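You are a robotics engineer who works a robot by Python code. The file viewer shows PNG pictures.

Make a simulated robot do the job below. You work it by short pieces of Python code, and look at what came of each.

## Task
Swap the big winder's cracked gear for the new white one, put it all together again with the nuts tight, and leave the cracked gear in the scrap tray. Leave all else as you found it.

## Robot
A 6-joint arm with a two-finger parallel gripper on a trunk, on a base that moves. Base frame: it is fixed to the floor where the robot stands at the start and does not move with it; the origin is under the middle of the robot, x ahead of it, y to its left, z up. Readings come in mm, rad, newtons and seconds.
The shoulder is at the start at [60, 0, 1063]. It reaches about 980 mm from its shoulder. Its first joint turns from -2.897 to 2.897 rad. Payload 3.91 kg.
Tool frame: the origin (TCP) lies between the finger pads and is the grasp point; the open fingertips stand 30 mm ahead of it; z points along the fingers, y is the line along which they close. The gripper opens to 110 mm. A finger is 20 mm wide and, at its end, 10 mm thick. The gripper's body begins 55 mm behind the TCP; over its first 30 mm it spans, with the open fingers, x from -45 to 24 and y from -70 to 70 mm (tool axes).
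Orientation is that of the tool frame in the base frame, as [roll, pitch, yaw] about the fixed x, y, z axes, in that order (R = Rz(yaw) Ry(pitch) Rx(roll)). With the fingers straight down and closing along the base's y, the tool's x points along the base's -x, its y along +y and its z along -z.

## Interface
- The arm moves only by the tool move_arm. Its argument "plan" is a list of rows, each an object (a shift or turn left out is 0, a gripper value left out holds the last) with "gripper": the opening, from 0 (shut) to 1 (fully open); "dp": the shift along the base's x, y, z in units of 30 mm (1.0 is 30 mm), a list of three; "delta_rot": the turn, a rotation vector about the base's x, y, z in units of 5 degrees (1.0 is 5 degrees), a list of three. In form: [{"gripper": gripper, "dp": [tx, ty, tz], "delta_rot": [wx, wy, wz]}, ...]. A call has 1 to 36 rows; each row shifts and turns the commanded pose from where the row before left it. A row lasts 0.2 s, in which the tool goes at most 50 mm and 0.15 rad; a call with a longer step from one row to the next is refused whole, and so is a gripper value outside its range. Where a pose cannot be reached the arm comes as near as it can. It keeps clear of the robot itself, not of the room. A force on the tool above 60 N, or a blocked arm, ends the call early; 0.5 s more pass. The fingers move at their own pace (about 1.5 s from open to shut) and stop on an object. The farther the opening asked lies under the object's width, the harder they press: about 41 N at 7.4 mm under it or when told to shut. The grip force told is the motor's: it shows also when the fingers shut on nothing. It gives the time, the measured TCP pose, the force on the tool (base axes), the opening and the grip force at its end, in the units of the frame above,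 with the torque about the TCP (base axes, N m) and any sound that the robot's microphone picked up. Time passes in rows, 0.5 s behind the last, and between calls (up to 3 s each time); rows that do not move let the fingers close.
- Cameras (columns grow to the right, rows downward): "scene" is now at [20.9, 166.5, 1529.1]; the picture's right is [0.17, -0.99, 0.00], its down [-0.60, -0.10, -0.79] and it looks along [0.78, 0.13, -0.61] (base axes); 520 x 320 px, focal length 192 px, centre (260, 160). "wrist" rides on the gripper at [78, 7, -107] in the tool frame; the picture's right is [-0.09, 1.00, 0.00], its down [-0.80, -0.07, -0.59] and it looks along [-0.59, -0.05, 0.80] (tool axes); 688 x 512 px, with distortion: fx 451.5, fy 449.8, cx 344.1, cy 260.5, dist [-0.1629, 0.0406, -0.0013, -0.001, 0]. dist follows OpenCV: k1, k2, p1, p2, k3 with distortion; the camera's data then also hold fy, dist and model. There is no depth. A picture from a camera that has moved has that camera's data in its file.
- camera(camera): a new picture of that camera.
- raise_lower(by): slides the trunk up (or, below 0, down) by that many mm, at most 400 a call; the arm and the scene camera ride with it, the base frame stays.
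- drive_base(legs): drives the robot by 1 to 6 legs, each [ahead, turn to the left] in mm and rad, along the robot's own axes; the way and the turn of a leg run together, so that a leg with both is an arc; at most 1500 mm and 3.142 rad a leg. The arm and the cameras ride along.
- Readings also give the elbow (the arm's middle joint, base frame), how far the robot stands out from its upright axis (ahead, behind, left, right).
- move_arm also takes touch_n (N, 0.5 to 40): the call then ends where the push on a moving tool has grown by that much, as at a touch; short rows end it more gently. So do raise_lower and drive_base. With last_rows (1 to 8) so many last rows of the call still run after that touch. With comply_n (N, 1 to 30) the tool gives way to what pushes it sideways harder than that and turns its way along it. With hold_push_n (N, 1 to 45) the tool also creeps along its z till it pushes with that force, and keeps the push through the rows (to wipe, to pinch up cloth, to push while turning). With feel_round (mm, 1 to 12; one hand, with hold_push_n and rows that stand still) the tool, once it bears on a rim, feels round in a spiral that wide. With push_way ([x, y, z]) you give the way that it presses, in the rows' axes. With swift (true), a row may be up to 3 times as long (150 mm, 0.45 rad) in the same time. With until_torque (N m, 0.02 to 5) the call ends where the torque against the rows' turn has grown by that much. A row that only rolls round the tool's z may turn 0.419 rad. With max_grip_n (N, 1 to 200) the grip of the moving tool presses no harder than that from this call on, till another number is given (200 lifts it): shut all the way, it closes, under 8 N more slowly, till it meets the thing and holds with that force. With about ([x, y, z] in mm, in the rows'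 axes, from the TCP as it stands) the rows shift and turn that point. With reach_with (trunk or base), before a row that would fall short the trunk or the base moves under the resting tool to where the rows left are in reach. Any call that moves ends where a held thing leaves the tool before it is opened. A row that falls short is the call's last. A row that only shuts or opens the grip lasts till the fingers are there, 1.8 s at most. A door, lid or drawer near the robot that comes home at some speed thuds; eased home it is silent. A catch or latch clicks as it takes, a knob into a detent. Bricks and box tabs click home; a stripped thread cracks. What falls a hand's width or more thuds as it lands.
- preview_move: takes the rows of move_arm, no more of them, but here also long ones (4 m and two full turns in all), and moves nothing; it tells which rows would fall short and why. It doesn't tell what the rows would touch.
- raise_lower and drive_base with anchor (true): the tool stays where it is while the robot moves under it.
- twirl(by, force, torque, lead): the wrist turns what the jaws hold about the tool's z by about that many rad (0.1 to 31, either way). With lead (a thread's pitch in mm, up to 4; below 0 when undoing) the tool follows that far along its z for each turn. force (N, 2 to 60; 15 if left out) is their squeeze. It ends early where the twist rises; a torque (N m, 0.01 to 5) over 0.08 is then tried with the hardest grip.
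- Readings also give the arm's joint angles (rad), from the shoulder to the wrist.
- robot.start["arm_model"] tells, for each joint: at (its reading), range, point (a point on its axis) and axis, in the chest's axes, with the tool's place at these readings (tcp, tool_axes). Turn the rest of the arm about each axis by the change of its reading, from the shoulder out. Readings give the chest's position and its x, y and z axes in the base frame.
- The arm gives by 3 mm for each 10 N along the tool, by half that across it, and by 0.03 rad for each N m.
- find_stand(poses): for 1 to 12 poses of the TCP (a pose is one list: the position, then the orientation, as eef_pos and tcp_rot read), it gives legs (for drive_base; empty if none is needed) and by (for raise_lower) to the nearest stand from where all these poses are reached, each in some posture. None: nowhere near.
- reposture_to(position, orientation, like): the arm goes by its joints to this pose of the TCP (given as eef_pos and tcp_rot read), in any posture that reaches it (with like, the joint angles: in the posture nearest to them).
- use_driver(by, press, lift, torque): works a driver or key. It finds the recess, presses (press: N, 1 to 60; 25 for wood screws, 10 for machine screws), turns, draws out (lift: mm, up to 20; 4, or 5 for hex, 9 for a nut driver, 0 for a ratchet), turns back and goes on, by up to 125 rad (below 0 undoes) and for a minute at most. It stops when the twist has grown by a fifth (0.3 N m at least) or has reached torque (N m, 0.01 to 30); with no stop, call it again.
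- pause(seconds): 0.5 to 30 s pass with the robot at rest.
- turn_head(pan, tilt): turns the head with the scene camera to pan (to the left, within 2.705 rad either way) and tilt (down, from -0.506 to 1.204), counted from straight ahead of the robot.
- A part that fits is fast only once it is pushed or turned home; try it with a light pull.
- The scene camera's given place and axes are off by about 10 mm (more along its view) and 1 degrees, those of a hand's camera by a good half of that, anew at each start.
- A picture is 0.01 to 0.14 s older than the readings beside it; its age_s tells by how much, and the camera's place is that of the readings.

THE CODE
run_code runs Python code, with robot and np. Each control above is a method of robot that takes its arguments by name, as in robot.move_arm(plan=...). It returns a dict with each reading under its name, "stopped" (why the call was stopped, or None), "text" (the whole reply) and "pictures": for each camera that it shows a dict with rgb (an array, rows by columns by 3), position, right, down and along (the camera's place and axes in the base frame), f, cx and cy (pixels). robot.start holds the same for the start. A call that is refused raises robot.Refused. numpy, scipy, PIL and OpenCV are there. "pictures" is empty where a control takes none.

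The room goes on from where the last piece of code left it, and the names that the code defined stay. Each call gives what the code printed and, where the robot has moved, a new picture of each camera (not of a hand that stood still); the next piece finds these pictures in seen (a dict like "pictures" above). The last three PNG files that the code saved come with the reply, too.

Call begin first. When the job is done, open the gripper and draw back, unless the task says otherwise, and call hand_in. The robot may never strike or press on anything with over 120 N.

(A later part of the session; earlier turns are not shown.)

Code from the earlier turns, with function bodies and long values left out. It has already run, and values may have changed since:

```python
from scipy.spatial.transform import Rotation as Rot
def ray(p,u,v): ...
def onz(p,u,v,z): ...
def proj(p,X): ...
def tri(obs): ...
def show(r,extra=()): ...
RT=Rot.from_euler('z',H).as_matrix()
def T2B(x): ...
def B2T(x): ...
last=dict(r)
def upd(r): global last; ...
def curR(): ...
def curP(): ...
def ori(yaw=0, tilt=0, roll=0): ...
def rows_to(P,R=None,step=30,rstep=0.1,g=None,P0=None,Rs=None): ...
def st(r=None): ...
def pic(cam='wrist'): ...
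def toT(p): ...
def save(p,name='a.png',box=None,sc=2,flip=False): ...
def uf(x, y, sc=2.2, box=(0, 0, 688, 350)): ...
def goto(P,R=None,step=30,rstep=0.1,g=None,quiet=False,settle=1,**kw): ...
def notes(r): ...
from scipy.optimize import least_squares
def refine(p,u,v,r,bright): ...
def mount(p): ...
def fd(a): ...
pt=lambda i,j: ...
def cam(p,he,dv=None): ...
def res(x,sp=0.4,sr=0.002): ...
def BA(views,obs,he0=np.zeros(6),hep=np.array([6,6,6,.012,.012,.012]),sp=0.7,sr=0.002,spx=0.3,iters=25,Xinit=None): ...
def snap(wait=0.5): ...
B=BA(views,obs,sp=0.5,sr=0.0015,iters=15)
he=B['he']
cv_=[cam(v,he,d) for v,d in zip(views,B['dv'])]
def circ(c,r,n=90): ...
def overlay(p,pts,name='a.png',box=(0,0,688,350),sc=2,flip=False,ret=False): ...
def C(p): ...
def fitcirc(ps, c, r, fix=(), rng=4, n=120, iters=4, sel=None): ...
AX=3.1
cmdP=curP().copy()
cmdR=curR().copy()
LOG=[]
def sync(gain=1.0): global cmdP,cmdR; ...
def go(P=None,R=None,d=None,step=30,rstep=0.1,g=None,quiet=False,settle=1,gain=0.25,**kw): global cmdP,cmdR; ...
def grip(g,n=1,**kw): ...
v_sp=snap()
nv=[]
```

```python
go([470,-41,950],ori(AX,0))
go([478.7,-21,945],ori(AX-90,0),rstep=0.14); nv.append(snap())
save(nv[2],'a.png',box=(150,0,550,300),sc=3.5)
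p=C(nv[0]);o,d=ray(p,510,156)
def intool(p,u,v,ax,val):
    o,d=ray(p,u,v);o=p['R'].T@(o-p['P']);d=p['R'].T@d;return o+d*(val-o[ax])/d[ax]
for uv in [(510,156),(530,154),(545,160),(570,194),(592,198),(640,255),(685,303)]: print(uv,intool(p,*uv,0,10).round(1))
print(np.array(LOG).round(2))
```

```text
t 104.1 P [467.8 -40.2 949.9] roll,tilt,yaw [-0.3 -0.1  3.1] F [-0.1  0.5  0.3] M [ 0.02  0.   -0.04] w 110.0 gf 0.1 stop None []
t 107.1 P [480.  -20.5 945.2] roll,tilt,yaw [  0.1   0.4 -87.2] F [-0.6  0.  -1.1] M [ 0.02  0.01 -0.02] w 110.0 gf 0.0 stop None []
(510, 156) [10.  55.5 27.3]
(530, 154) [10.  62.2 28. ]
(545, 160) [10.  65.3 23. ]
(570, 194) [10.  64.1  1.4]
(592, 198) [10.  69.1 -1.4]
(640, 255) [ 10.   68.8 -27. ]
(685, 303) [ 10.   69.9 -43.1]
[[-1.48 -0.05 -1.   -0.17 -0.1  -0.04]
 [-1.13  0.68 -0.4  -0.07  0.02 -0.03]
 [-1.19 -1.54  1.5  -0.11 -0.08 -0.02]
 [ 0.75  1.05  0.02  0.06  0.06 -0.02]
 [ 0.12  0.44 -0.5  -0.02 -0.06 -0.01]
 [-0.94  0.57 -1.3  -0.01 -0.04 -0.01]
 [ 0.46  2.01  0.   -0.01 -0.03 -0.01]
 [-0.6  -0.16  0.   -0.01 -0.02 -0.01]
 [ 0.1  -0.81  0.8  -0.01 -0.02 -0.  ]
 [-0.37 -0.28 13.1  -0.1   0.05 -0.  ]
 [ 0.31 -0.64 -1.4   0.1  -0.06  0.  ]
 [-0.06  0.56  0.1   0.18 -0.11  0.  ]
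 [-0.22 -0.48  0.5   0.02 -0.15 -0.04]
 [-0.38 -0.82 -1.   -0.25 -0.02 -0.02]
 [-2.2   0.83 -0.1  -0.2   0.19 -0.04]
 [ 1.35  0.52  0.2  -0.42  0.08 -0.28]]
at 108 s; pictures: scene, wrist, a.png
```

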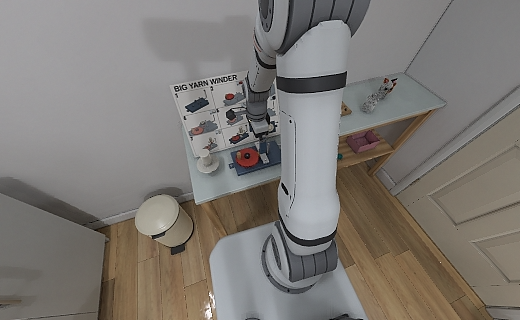

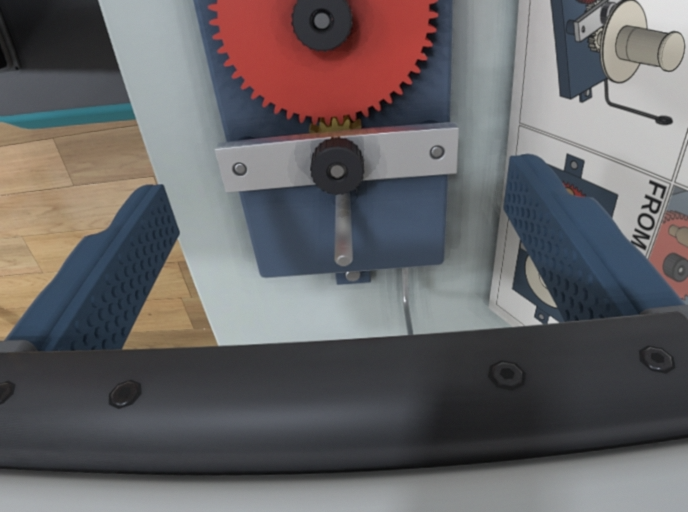

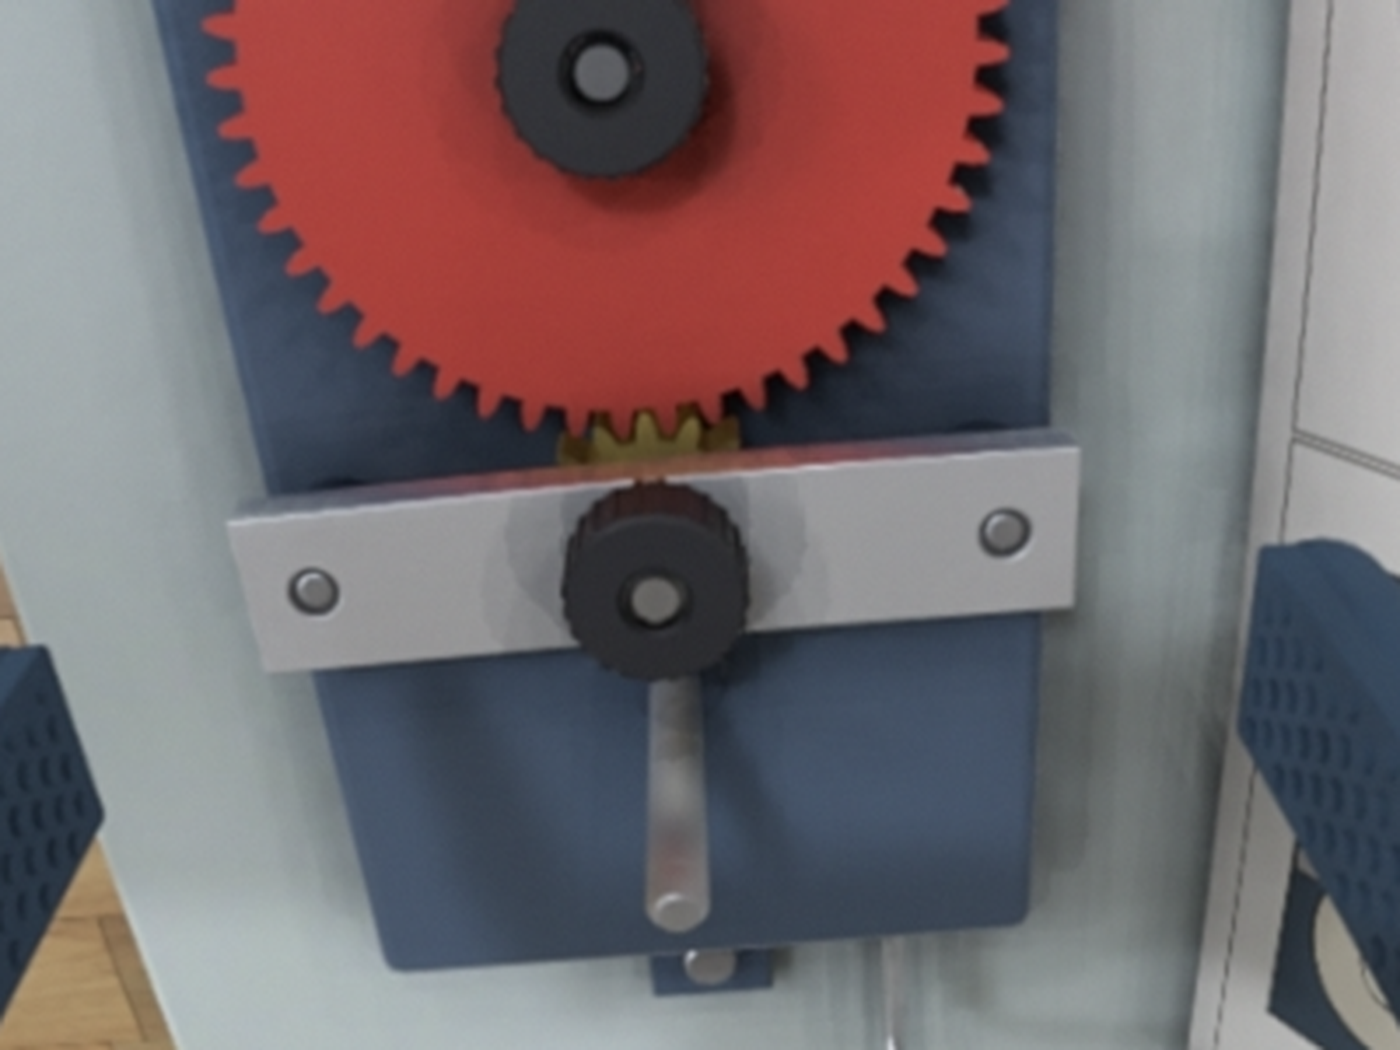

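```python
LM={k:B['X'][k].copy() for k in ('stud','pinF','pinR')}
def locate(p,marks=('stud','pinF','pinR'),extra=None,verbose=True):
    q=C(p);O=[]
    for k in marks:
        u,v=proj(q,LM[k])[0];dist=np.linalg.norm(LM[k]-q['position']);s_=451/dist
        if not(10<u<678 and 10<v<330): continue
        r_=int(round(s_*(4.3 if k in('stud','idl') else 5.3)))
        u2,v2=refine(p,u,v,r_,k in('stud','idl'));O.append((LM[k],u2,v2))
    if extra: O+=extra
    def f(dv):
        qq=cam(p,he,dv)
        return np.r_[((proj(qq,np.array([o[0] for o in O]))-np.array([o[1:] for o in O]))/0.35).ravel(),dv[:3]/0.6,dv[3:]/0.0013]
    so=least_squares(f,np.zeros(6),x_scale=[1,1,1,.002,.002,.002],diff_step=None)
    if verbose: print('locate n',len(O),'dv',(so.x*[1,1,1,1000,1000,1000]).round(2),'res px',(so.fun[:-6]*0.35).round(2))
    q=cam(p,he,so.x);q['Pt']=p['P']+so.x[:3];q['Rt']=Rot.from_rotvec(so.x[3:]).as_matrix()@p['R'];return q
nc=[locate(p) for p in nv]
U=lambda x,y,sc=3.5,box=(150,0,550,300):(box[0]+x/sc-0.5,box[1]+y/sc-0.5)
UF=lambda x,y,sc=3.5,box=(150,0,550,300):uf(x,y,sc,box)
o=[(nc[0],*refine(nc[0],*UF(741,497),10,True)),(nc[1],*refine(nc[1],*UF(733,315),10,True)),(nc[2],*refine(nc[2],*U(655,598),10,True))]
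print('idler stud',tri(o))
print('shaft top',tri([(nc[0],*UF(1017,364)),(nc[1],*UF(977,141)),(nc[2],*U(678,910))]))
print('shaft collar',tri([(nc[0],*UF(953,580)),(nc[1],*UF(937,452))]))
for nm,a,b,c_ in [('FL',(683,1022),(678,775),(228,520)),('FR',(895,1002),(885,757),(268,671)),('RL',(623,178),(628,100),(1080,448)),('RR',(781,166),(774,91),(1074,606))]:
    print(nm,tri([(nc[0],*UF(*a)),(nc[1],*UF(*b)),(nc[2],*U(*c_))]))
print('nut',fitcirc(nc,[478.7,-41,856],12,rng=3,iters=5))
print('bridge bottom FL',intool(dict(nc[1],R=np.eye(3),P=np.zeros(3)),*UF(680,806),0,419))
```

```text
locate n 3 dv [ 0.11  0.18 -0.94 -0.02  0.28  0.33] res px [-0.04 -0.09  0.01  0.28  0.07 -0.31]
locate n 3 dv [-0.02  0.66 -0.68  0.3   0.58  0.49] res px [-0.03  0.06 -0.06  0.15  0.24 -0.36]
locate n 3 dv [ 0.29 -0.27 -0.07 -0.21 -0.11  0.38] res px [-0.07 -0.22  0.34  0.21 -0.19  0.08]
idler stud (array([478.805, -41.109, 856.09 ]), [0.02, 0.05, 0.04])
shaft top (array([480.601, -70.83 , 884.962]), [0.12, 0.12, 0.11])
shaft collar (array([480.037, -71.439, 821.507]), [0.23, 0.23])
FL (array([420.627, -32.303, 843.94 ]), [0.14, 0.18, 0.22])
FR (array([421.861, -55.994, 843.801]), [0.15, 0.18, 0.2])
RL (array([536.007, -26.088, 843.998]), [0.13, 0.2, 0.2])
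RR (array([537.668, -49.901, 843.489]), [0.1, 0.03, 0.12])
nut (array([478.834, -41.126, 856.243,  12.182]), 283, 0.29542285856327327)
bridge bottom FL [419.    -32.423 839.436]
at 108 s; pictures: none, as the robot has not moved
```

```python
ID=np.array([478.8,-41.1]); LM['idl']=np.array([478.8,-41.1,856.1]); SP=np.array([480.6,-70.9])
def fix(marks=('stud','pinF','pinR'),extra=None):
    # take a picture, locate the tool, and set the tracked pose to it
    global cmdP,cmdR
    q=locate(snap(),marks,extra)
    print('  true-cmd',(q['Pt']-cmdP).round(2),np.degrees(Rot.from_matrix(RT@q['Rt']@cmdR.T).as_rotvec()).round(2))
    cmdP=q['Pt'].copy(); cmdR=RT@q['Rt']
    return q
Y0=AX-90
go([*ID,905],ori(Y0),g=0.45,gain=0)
q=fix(('stud','pinF','pinR','idl'))
go([*ID,882],ori(Y0),step=8,gain=0)
q=fix(('stud','idl'));save(q,'a.png',box=(150,0,550,300),sc=3)
r=go([*ID,868],ori(Y0),step=1,touch_n=3)
v=snap();st();print(v['P_read'],v['P_cam']);q=locate(v,('stud','idl'));print(q['Pt'])
```

```text
t 108.7 P [478.1 -40.3 905.5] roll,tilt,yaw [ -0.    0.1 -87. ] F [0.5 0.3 0. ] M [-0.01 -0.03  0.02] w 83.9 gf 0.0 stop None []
locate n 3 dv [ 0.32 -0.29 -0.1   0.31 -0.9  -1.75] res px [ 0.03 -1.01 -0.05  0.13  0.04  0.82]
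  true-cmd [ 0.5  -0.12 -1.1 ] [-0.09  0.04 -0.21]
t 110.4 P [479.4 -40.1 882.4] roll,tilt,yaw [  0.1   0.2 -86.4] F [ 0.6 -0.8 -0.7] M [ 0.01  0.01 -0.01] w 49.6 gf 0.0 stop None []
locate n 1 dv [-0.6  -0.52  0.3  -0.06  0.08  0.  ] res px [-0.06  0.07]
  true-cmd [0.1  0.02 0.84] [-0.19  0.02  0.46]
t 113.6 P [479.7 -41.9 873.8] roll,tilt,yaw [ -0.   -0.  -86.8] F [-0.6 -0.5  1.3] M [-0.03  0.01  0.  ] w 49.5 gf 0.1 stop stopped in row 11: the force on the tool changed by as much as was asked; the commanded pose now lies on the row's line, as far along as the tool got []
   >> stopped in row 11: the force on the tool changed by as much as was asked; the commanded pose now lies on the row's line, as far along as the tool got
t 114.1 P [479.7 -41.9 873.8] roll,tilt,yaw [ -0.   -0.  -86.8] F [ 0.6 -0.1  1.1] M [-0.02  0.02  0.01] w 49.5 gf 0.0 stop None []
[479.713 -41.864 873.8  ] [480.255 -41.416 873.361]
locate n 1 dv [-0.3   0.39 -0.22  0.03  0.02 -0.  ] res px [-0.03 -0.05]
[479.681 -41.246 873.363]
at 114 s; pictures: scene, wrist, a.png
```

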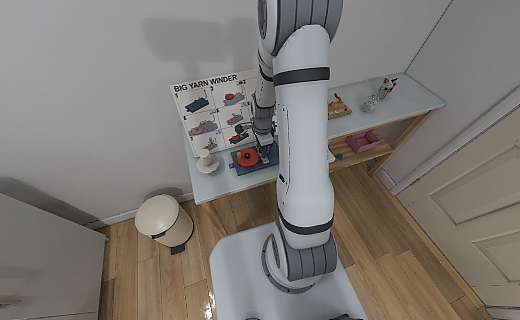

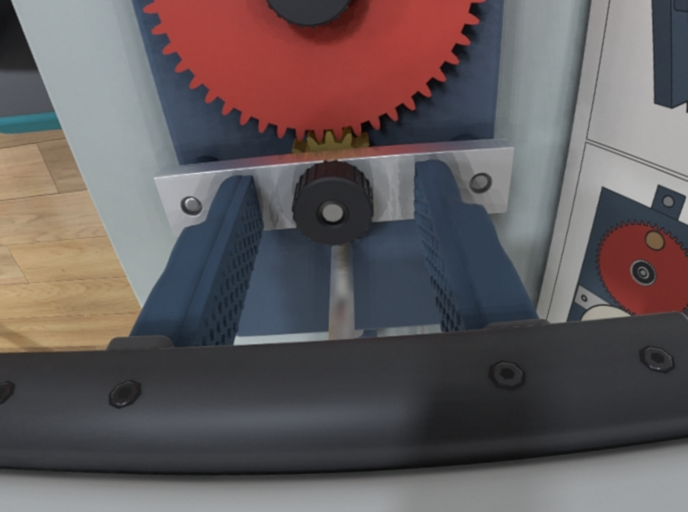

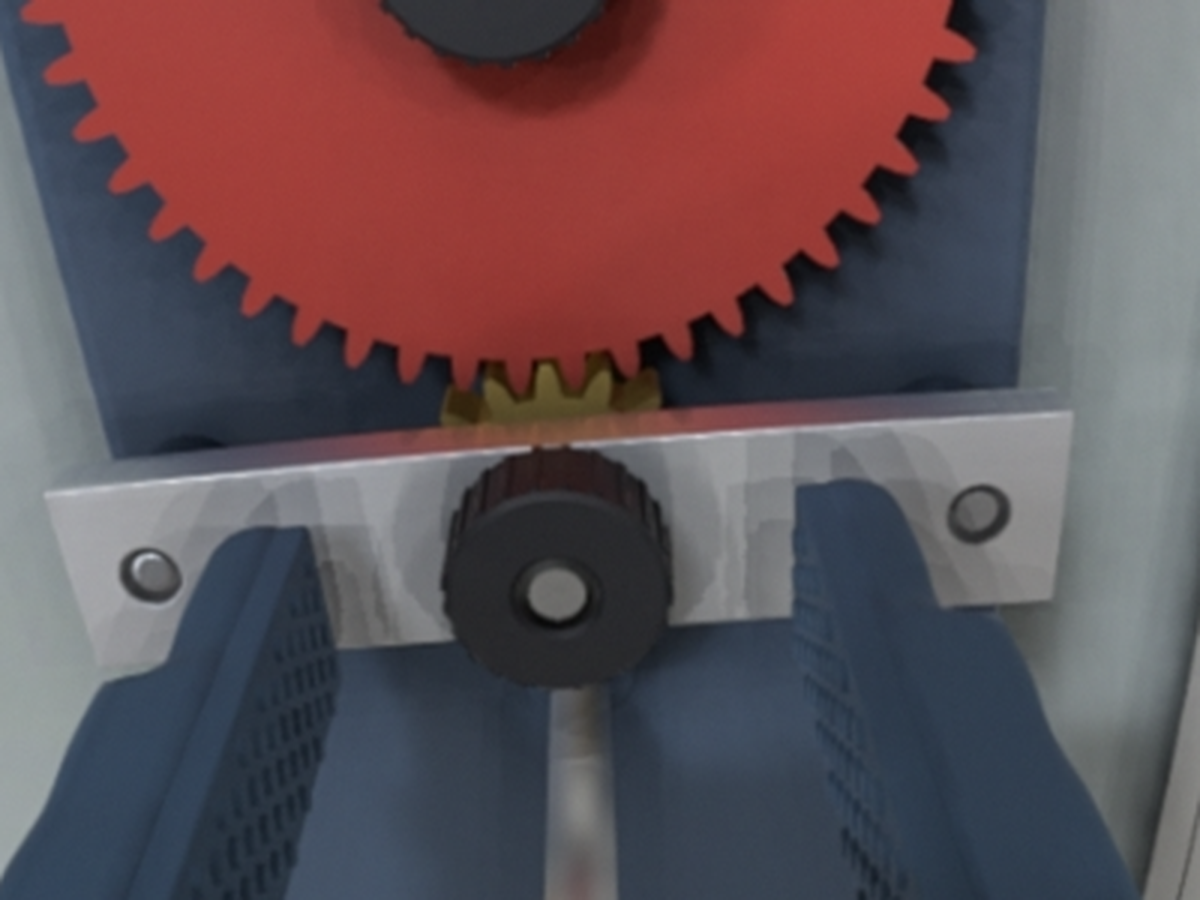

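```python
cmdP=q['Pt'].copy()
ZN=875.3
go([*ID,ZN],ori(Y0),g=0.3,gain=0)
go([*ID,ZN],ori(Y0-45),gain=0,rstep=0.15)
q=fix(('idl',))
go([*ID,ZN],ori(Y0-45),gain=0,quiet=True)
grip(0,n=2,max_grip_n=200)
for k in range(1,9):
    r=go([*ID,ZN],ori(Y0-45+1.5*k),gain=0,settle=1)
v=snap();save(v,'a.png',box=(150,0,550,300),sc=3)
```

```text
t 114.8 P [479.  -40.9 875.3] roll,tilt,yaw [ -0.   -0.  -86.8] F [ 0.9 -0.3  0.6] M [0.02 0.   0.  ] w 35.7 gf 0.0 stop None []
t 116.3 P [478.7 -40.6 874.8] roll,tilt,yaw [  -0.1    0.1 -132.3] F [-0.9 -0.3 -1.2] M [ 0.04  0.04 -0.03] w 33.4 gf 0.0 stop None []
locate n 1 dv [-0.28 -0.26  0.22 -0.02  0.02 -0.  ] res px [0.   0.05]
  true-cmd [-0.25  0.22 -0.89] [ 0.14  0.04 -0.14]
t 118.2 P [478.8 -40.3 876.6] roll,tilt,yaw [   0.3   -0.2 -132.1] F [ 0.4 -0.2  0.3] M [-0.01  0.04  0.01] w 22.7 gf 40.7 stop None []
   >> mean force: [-0.24, -0.98, -0.1]
t 118.7 P [478.8 -40.3 876.6] roll,tilt,yaw [   0.2   -0.3 -130.8] F [-0.3  0.6  0.4] M [ 0.01  0.01 -0.12] w 22.7 gf 40.7 stop None []
t 119.2 P [478.8 -40.3 876.6] roll,tilt,yaw [   0.3   -0.3 -129.1] F [-0.2 -0.1  1.3] M [-0.01  0.03 -0.16] w 22.7 gf 40.5 stop None []
t 119.7 P [478.7 -40.4 876.6] roll,tilt,yaw [   0.3   -0.3 -127.8] F [-0.2 -0.1  1.2] M [ 0.03  0.01 -0.16] w 22.7 gf 41.0 stop None []
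t 120.8 P [478.7 -40.4 876.6] roll,tilt,yaw [   0.3   -0.3 -126.1] F [-0.6  0.4 -0.5] M [ 0.   -0.06 -0.11] w 22.7 gf 40.6 stop None []
t 121.3 P [478.7 -40.4 876.6] roll,tilt,yaw [   0.3   -0.3 -124.8] F [-0.6 -0.3 -3.8] M [-0.03 -0.04 -0.12] w 22.7 gf 41.2 stop None []
t 121.9 P [478.7 -40.4 876.6] roll,tilt,yaw [   0.3   -0.3 -123. ] F [-0.4 -0.4  0. ] M [ 0.04 -0.07 -0.1 ] w 22.7 gf 40.9 stop None []
t 122.3 P [478.7 -40.4 876.6] roll,tilt,yaw [   0.3   -0.3 -121.6] F [-1.1  0.1  0.2] M [ 0.   -0.02 -0.13] w 22.7 gf 41.0 stop None []
t 122.8 P [478.7 -40.4 876.6] roll,tilt,yaw [   0.3   -0.2 -120.3] F [-1.9  0.1  0.1] M [ 0.04  0.05 -0.14] w 22.7 gf 41.1 stop None []
at 123 s; pictures: scene, wrist, a.png
```

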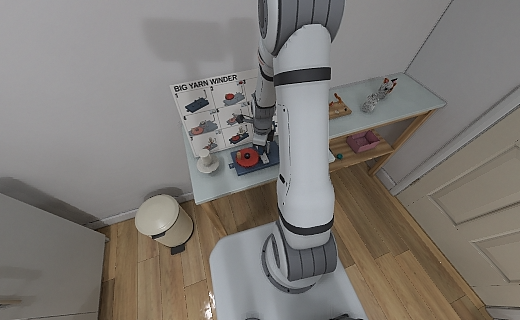

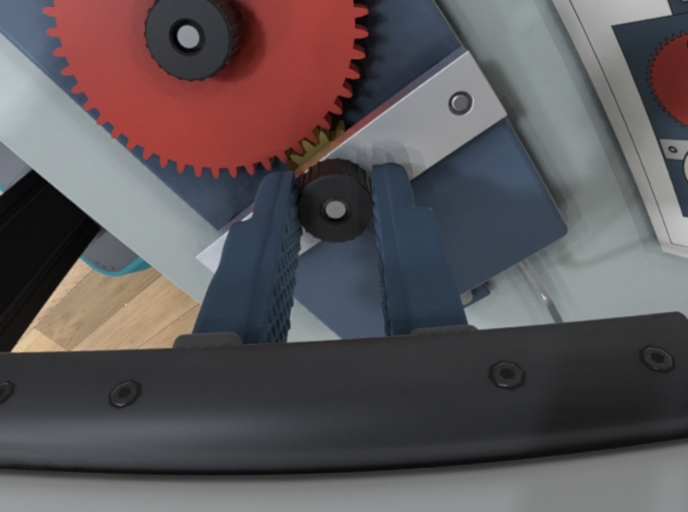

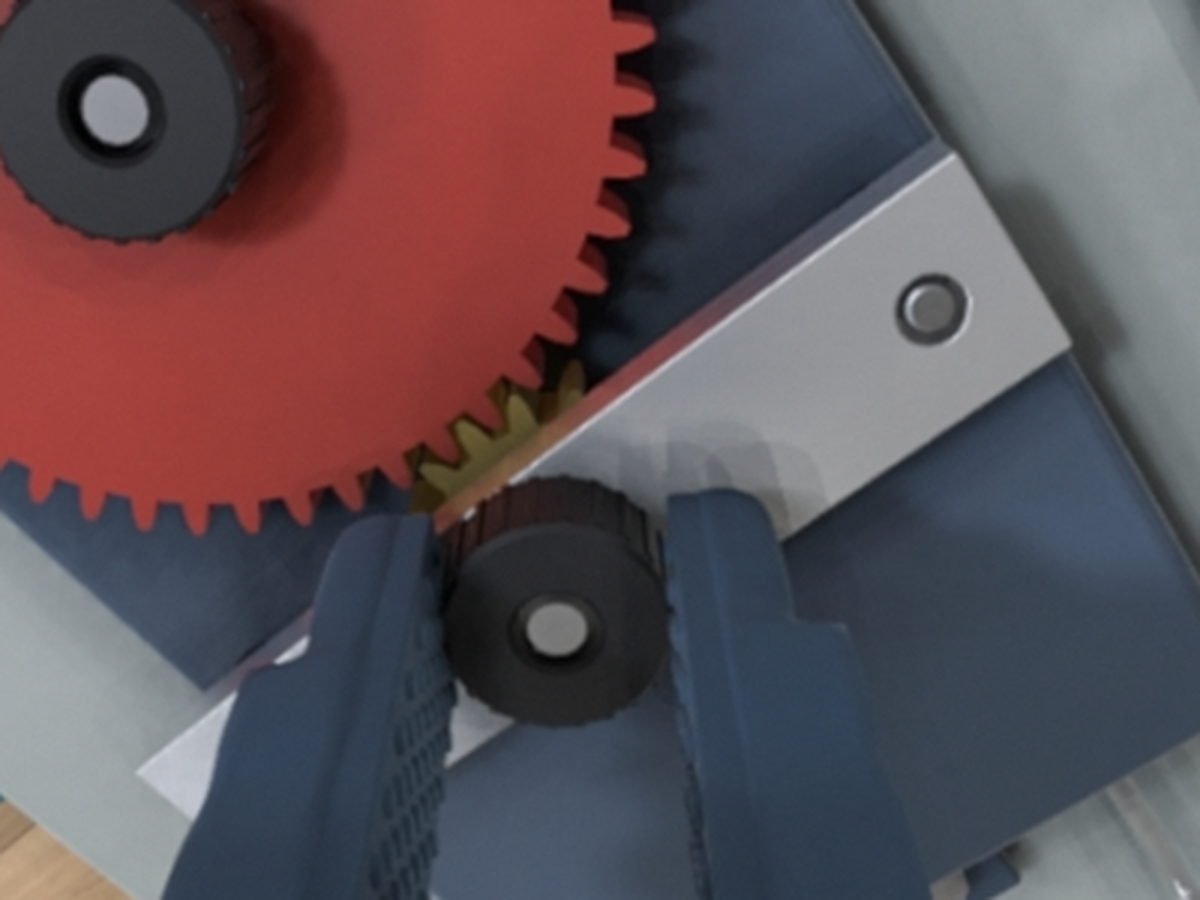

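```python
def Mz(r=None): 
    r=r or last; return r['wrist_torque'][2]
def Fm(r=None):
    r=r or last; return RT.T@np.array(r.get('mean force',r['contact_force']))
for a in range(-27,46,6):
    r=go([*ID,ZN+1.25*(a+33)/360],ori(Y0+a),gain=0,settle=1,quiet=True); print(a,Mz(),Fm().round(1),last['grip_width'])
v=snap();save(v,'a.png',box=(150,0,550,300),sc=3); st()
turned=90
```

```text
-27 -0.11 [-1.5  0.9  0.1] 22.7
-21 -0.11 [-1.4 -0.4  0.5] 22.7
-15 -0.07 [-0.5  0.5 -0.3] 22.7
-9 -0.04 [-1.4  0.1 -0.3] 22.7
-3 -0.03 [-1.7 -0.4 -0.7] 22.7
3 -0.03 [-1.1 -0.   0.5] 22.7
9 0.01 [-0.9  0.6  0.1] 22.7
15 0.0 [-1.1  0.2  0.5] 22.7
21 -0.03 [-1.7 -0.9 -0.5] 22.7
27 -0.05 [-1.  -0.5  0.1] 22.7
33 0.0 [-1.1  0.1 -0.1] 22.7
39 0.0 [-2.  -0.1 -0.3] 22.7
45 0.01 [-1.3 -0.4 -0.2] 22.7
t 133.2 P [478.7 -40.5 876.8] roll,tilt,yaw [  0.2  -0.3 -42. ] F [-0.9 -0.3 -0.5] M [0.02 0.   0.01] w 22.7 gf 41.1 stop None []
at 133 s; pictures: scene, wrist, a.png
```

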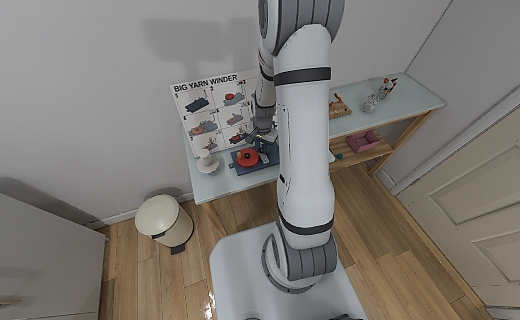

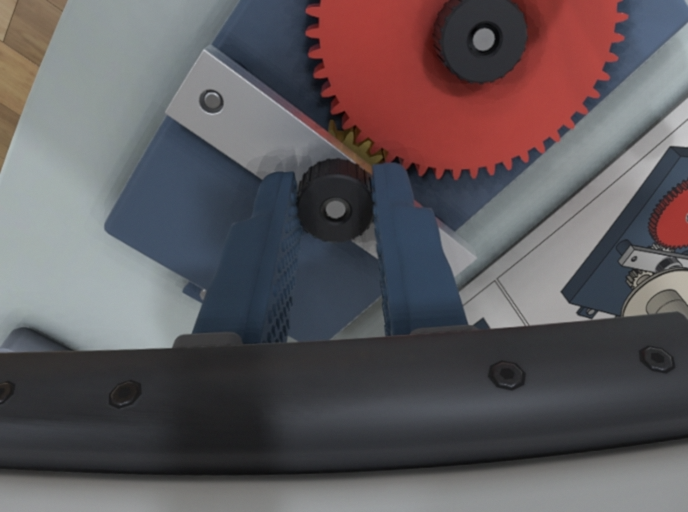

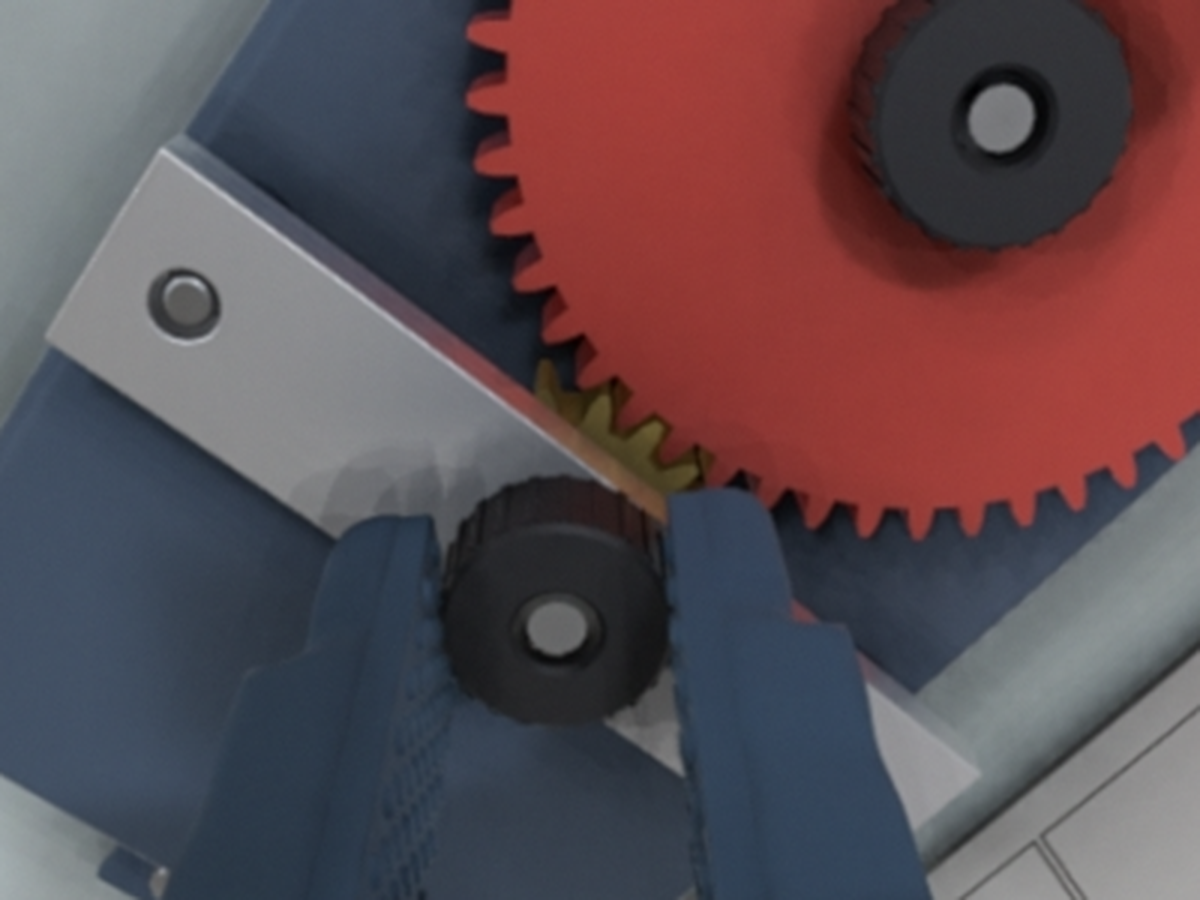

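```python
def hold(n=3):
    r=upd(robot.move_arm(plan=[{'dp':[0,0,0]}]*n)); return Fm(r)
def gq(g,**kw):
    r=upd(robot.move_arm(plan=[{'gripper':g}],**kw))
    if r['stopped']: notes(r)
    return r
def nutz(q,xy=None,z0=856):
    xy=ID if xy is None else xy
    sel=lambda k,a,X:np.abs((X-q['Pt'])@q['Rt'][:,1])<9
    return fitcirc([q],[*xy,z0],12.15,fix=(0,1,3),rng=4,iters=4,sel=lambda k,a,X:sel(k,a,X)&(((X-q['Pt'])@q['Rt'][:,0])<0))
zc=cmdP[2]; PITCH=1.25
def unstroke(A=50):
    global zc,turned
    gq(0.3)
    r=go([*ID,zc],ori(Y0-A),gain=0,rstep=0.3,quiet=True)
    if r['stopped']: return 'stop'
    gq(0,max_grip_n=25); f0=hold(2)
    zc+=PITCH*2*A/360
    r=go([*ID,zc],ori(Y0+A),gain=0,rstep=0.2,quiet=True); turned+=2*A
    if r['stopped']: return 'stop'
    f1=hold(3);m=Mz()
    go([*ID,zc+1.5],gain=0,quiet=True,settle=0); f2=hold(4)
    print(turned,'zc',round(zc,2),'F0',f0.round(1),'F1',f1.round(1),'M',m,'pull',f2.round(1),'w',last['grip_width'],curP().round(1))
    if f2[2]-f1[2]>-1.5: return 'free'
    go([*ID,zc],gain=0,quiet=True,settle=0)
for i in range(4):
    s_=unstroke()
    if s_: print(s_);break
q=locate(snap(),('stud','pinF'));print(q['Pt'],nutz(q,z0=857));save(q,'a.png',box=(150,0,550,300),sc=3)
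```

```text
190 zc 875.92 F0 [-0.2 -0.5  0.8] F1 [-0.4 -0.6  0.6] M -0.01 pull [-0.2  0.3 -2.2] w 22.3 [479.  -41.1 878.4]
290 zc 876.27 F0 [-0.6 -0.1 -0.4] F1 [ 2.  -0.8 -0.1] M 0.0 pull [ 2.8 -1.4 -2.4] w 22.4 [479.4 -42.  876.7]
390 zc 876.61 F0 [-0.2  0.2  0.8] F1 [-0.7  0.3  3.6] M -0.02 pull [-0.6 -0.3 -2.3] w 23.2 [478.4 -40.8 878. ]
490 zc 876.96 F0 [-0.4  0.1  0.8] F1 [-0.5  0.1  0.8] M 0.03 pull [-0.7 -0.2 -2.8] w 23.1 [479.2 -41.3 877. ]
locate n 2 dv [-0.12  0.47 -0.71 -0.08 -0.06  0.3 ] res px [-0.09 -0.1   0.13  0.04]
[478.573 -40.859 876.661] (array([478.8  , -41.1  , 857.685,  12.15 ]), 31, 0.3252643809835485)
at 169 s; pictures: scene, wrist, a.png
```

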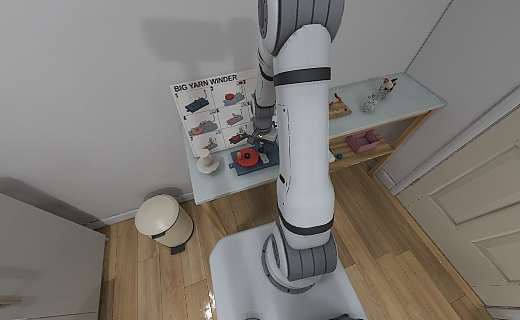

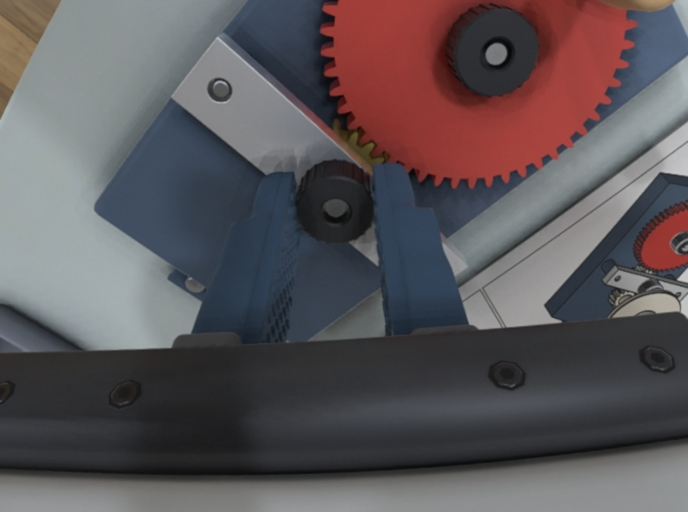

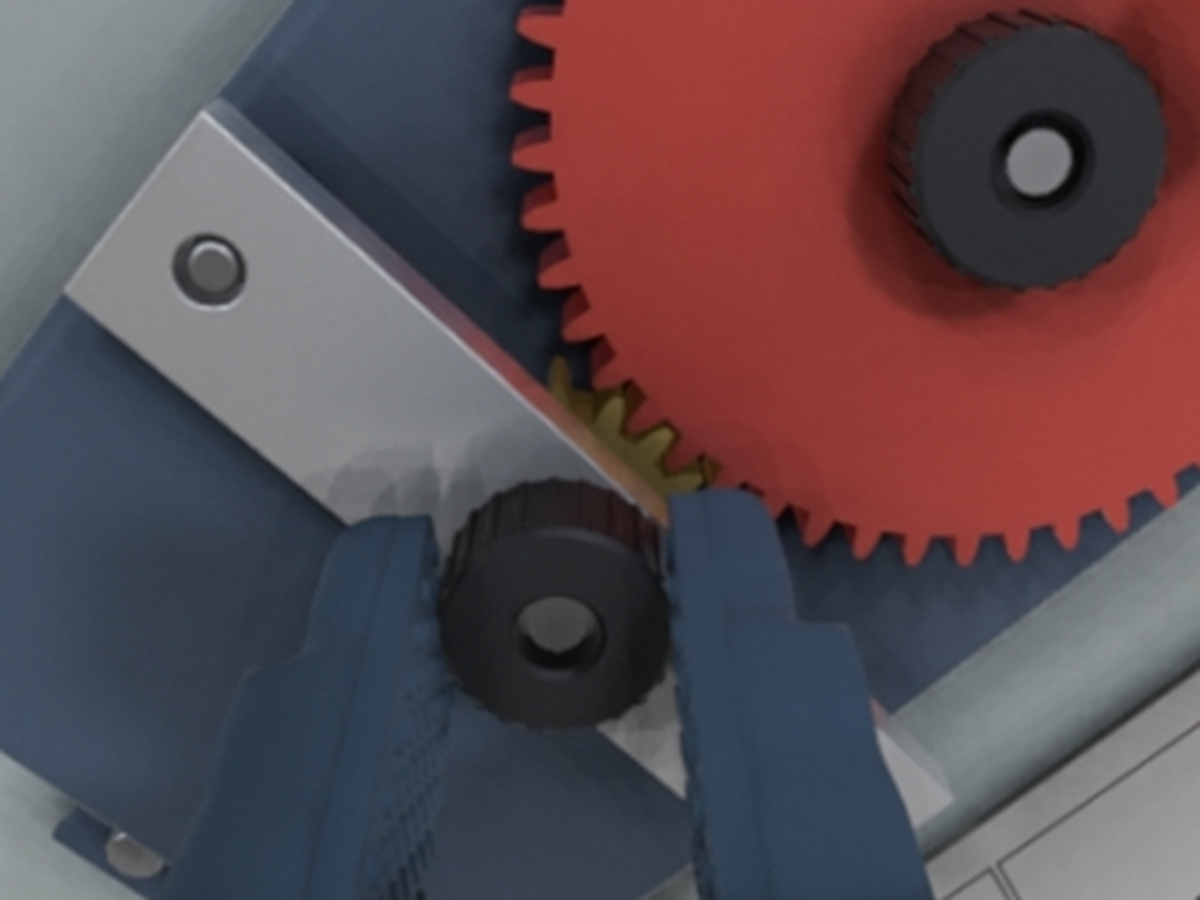

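```python
for i in range(8):
    s_=unstroke()
    if s_: print(s_);break
q=locate(snap(),('stud','pinF'));print(q['Pt'],nutz(q,z0=856+turned/360*1.25));save(q,'a.png',box=(150,0,550,300),sc=3)
```

```text
590 zc 877.31 F0 [-0.3 -0.2  0.8] F1 [ 2.5 -0.9  0.7] M 0.04 pull [-0.2 -0.3 -2.4] w 22.5 [479.3 -41.6 877. ]
690 zc 877.65 F0 [-0.9  0.5 -0.3] F1 [-0.9  0.1  0.1] M 0.03 pull [-1.4 -0.  -3.2] w 22.1 [479.4 -41.6 876.9]
790 zc 878.0 F0 [-0.6  0.   0.7] F1 [ 2.8 -0.9  0.7] M -0.02 pull [ 2.8 -0.6 -2.2] w 22.8 [479.2 -40.  877.1]
890 zc 878.35 F0 [-0.1 -0.   0.7] F1 [ 1.4 -1.3  2.8] M -0.01 pull [-0.1  0.  -2.5] w 23.1 [478.8 -40.8 877.2]
990 zc 878.7 F0 [-0.6 -0.1  0.9] F1 [ 2.8 -1.3  0.5] M 0.06 pull [ 2.9 -0.6 -2. ] w 22.9 [479.  -40.6 876.6]
1090 zc 879.04 F0 [ 0.1 -0.   0.9] F1 [ 2.9 -0.6  0.4] M 0.01 pull [ 3.3 -1.3 -2. ] w 22.5 [478.1 -42.1 876.7]
1190 zc 879.39 F0 [-0.4 -0.1  0.9] F1 [-0.5  0.2  0.7] M 0.0 pull [-0.4  0.3 -4.9] w 22.5 [478.6 -41.7 877.4]
1290 zc 879.74 F0 [-0.4 -0.2  0.5] F1 [-0.5  0.2  3.3] M 0.01 pull [-0.4  0.  -2.5] w 23.2 [478.5 -38.6 878.1]
locate n 2 dv [ 0.05 -1.01 -0.87 -0.22 -0.13 -0.2 ] res px [-0.2   0.11  0.12 -0.09]
[478.714 -40.873 877.054] (array([478.8  , -41.1  , 860.595,  12.15 ]), 31, 0.30069491042635055)
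at 239 s; pictures: scene, wrist, a.png
```

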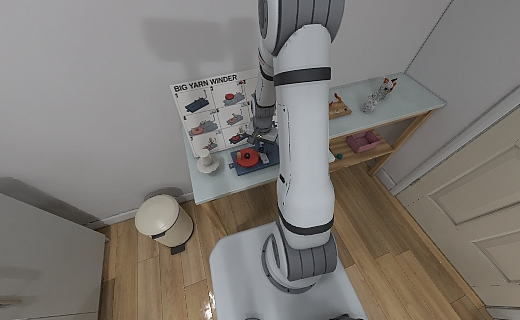

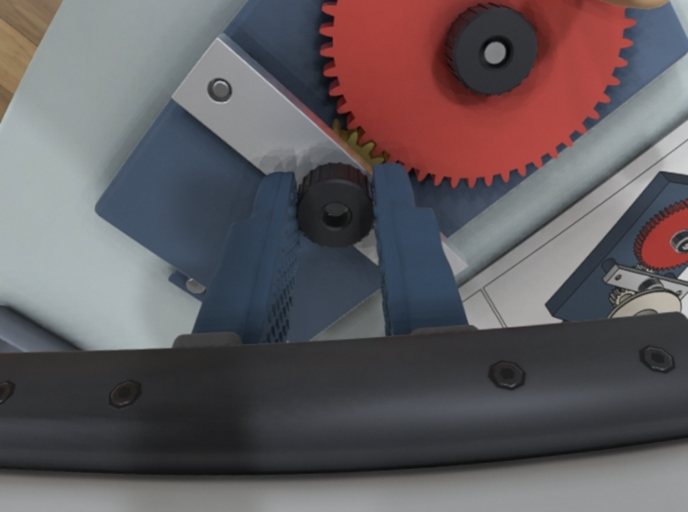

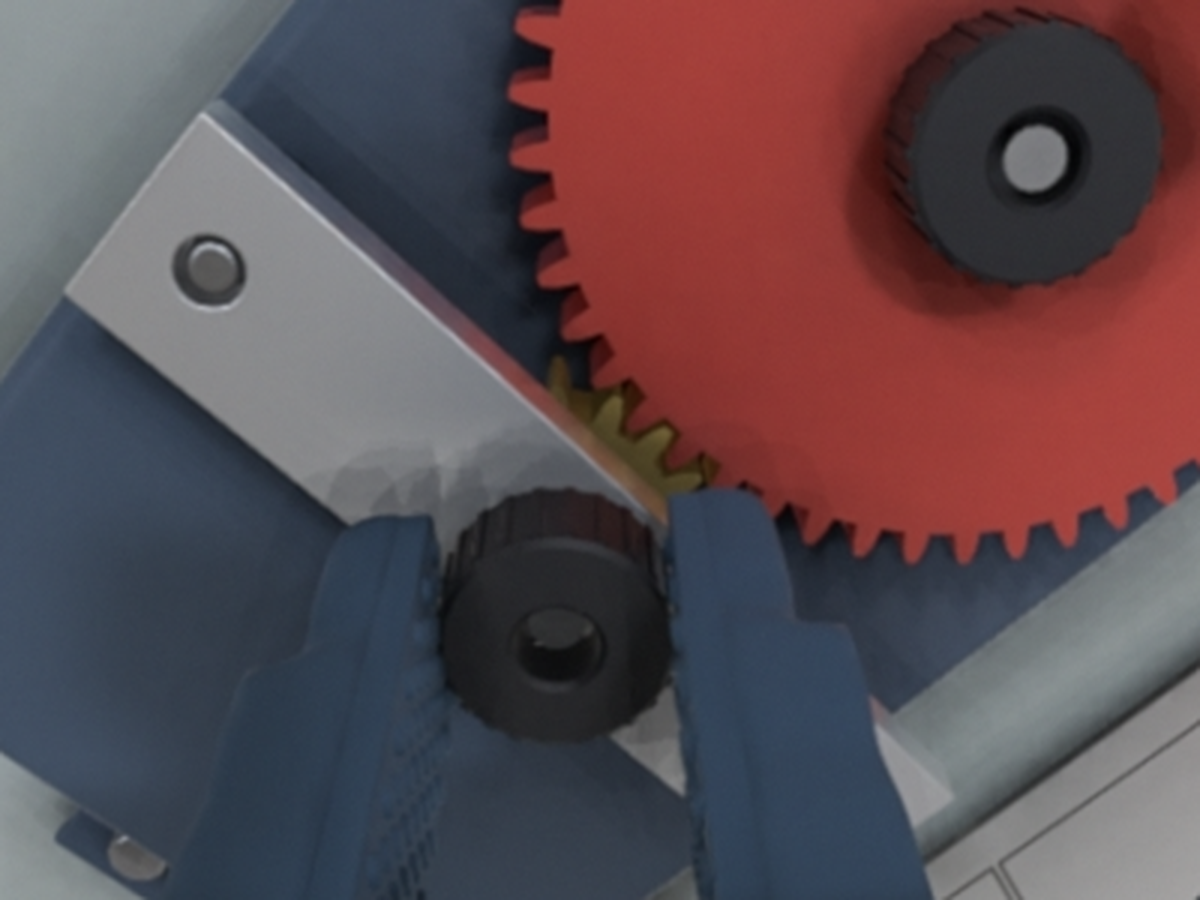

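```python
def qfix(marks=('stud','pinF','pinR')):
    global cmdP,cmdR
    q=locate(snap(),marks,verbose=False); cmdP=q['Pt'].copy(); cmdR=RT@q['Rt']; return q
def unstroke(A=50):
    global zc,turned
    gq(0.3)
    q=qfix(('stud','pinF'))
    zc=875.3+PITCH*turned/360
    r=go([*ID,zc],ori(Y0-A),gain=0,rstep=0.3,quiet=True)
    if r['stopped']: return 'stop'
    gq(0,max_grip_n=25); f0=hold(2)
    zc+=PITCH*2*A/360
    r=go([*ID,zc],ori(Y0+A),gain=0,rstep=0.2,quiet=True); turned+=2*A
    if r['stopped']: return 'stop'
    f1=hold(3);m=Mz()
    go([*ID,zc+1.5],gain=0,quiet=True,settle=0); f2=hold(4)
    print(turned,'zc',round(zc,2),'F0',f0.round(1),'F1',f1.round(1),'M',m,'pull',f2.round(1),'w',last['grip_width'],curP().round(1),'prev',q['Pt'].round(1))
    if f2[2]>-1.2: return 'free'
    go([*ID,zc],gain=0,quiet=True,settle=0)
for i in range(8):
    s_=unstroke()
    if s_: print(s_);break
q=locate(snap(),('stud','pinF'));print(q['Pt'],nutz(q,z0=856+turned/360*1.25));save(q,'a.png',box=(150,0,550,300),sc=3)
```

```text
1390 zc 880.13 F0 [-0.   0.  -0.2] F1 [ 2.5 -0.8  0. ] M 0.0 pull [ 3.  -1.1 -5.7] w 23.2 [479.6 -41.2 879.4] prev [478.8 -40.9 876.8]
1490 zc 880.47 F0 [0.1 3.2 2.8] F1 [-0.5  0.1  3.1] M -0.01 pull [-0.2  0.  -0.2] w 22.9 [478.4 -41.2 880.3] prev [478.5 -40.8 879.9]
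free
locate n 2 dv [-0.23 -0.18 -0.09  0.12 -0.04 -0.77] res px [-0.01  0.21 -0.04 -0.23]
[478.948 -41.309 880.867] (array([478.8  , -41.1  , 862.208,  12.15 ]), 32, 0.27741179033262886)
at 258 s; pictures: scene, wrist, a.png
```

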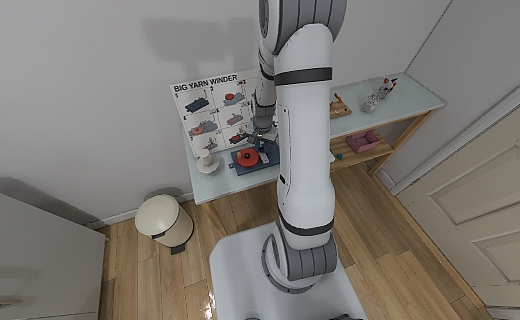

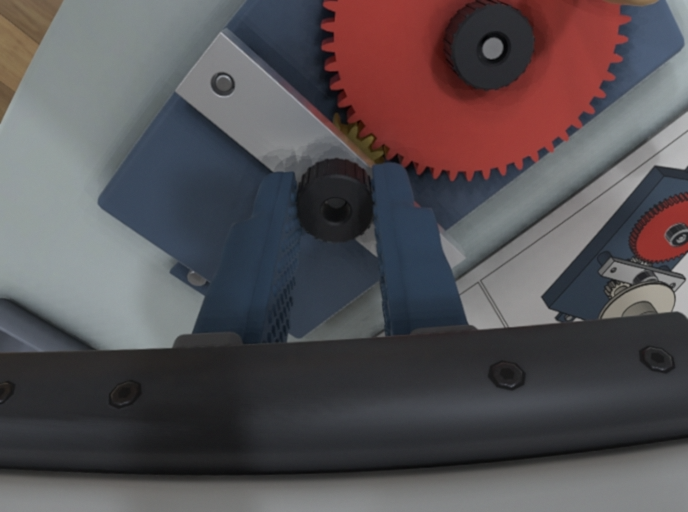

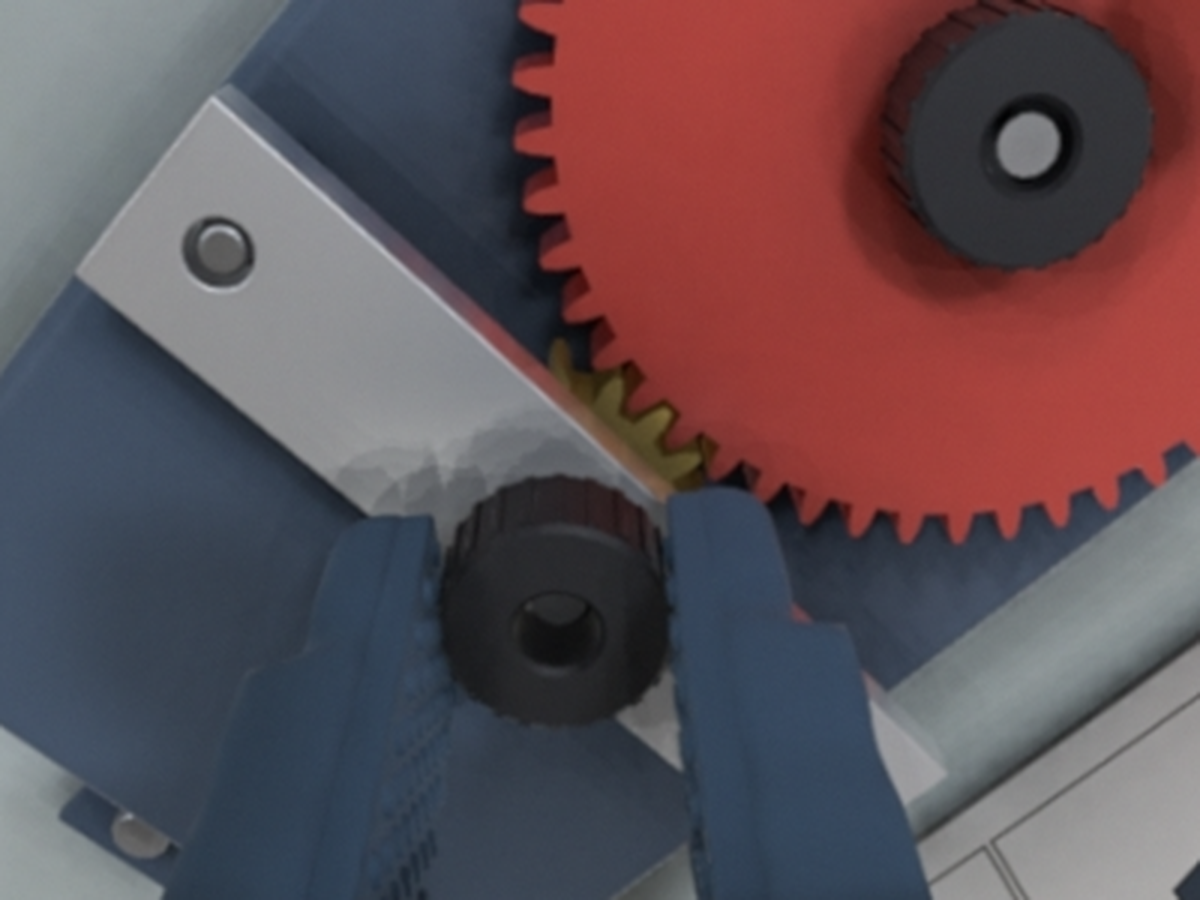

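```python
cmdP=q['Pt'].copy()
r=go([*ID,895],step=1.5,touch_n=4,gain=0)
q=qfix(('stud','pinF'));print(q['Pt'],nutz(q,z0=q['Pt'][2]-18.7));save(q,'a.png',box=(150,0,550,300),sc=3)
```

```text
t 260.9 P [478.3 -40.5 895.5] roll,tilt,yaw [  0.3   0.3 -36.8] F [ 0.3 -0.2 -0.3] M [ 0.04  0.   -0.03] w 22.9 gf 22.0 stop None []
[478.821 -40.881 894.679] (array([478.8  , -41.1  , 875.541,  12.15 ]), 31, 0.27522554054469023)
at 261 s; pictures: scene, wrist, a.png
```

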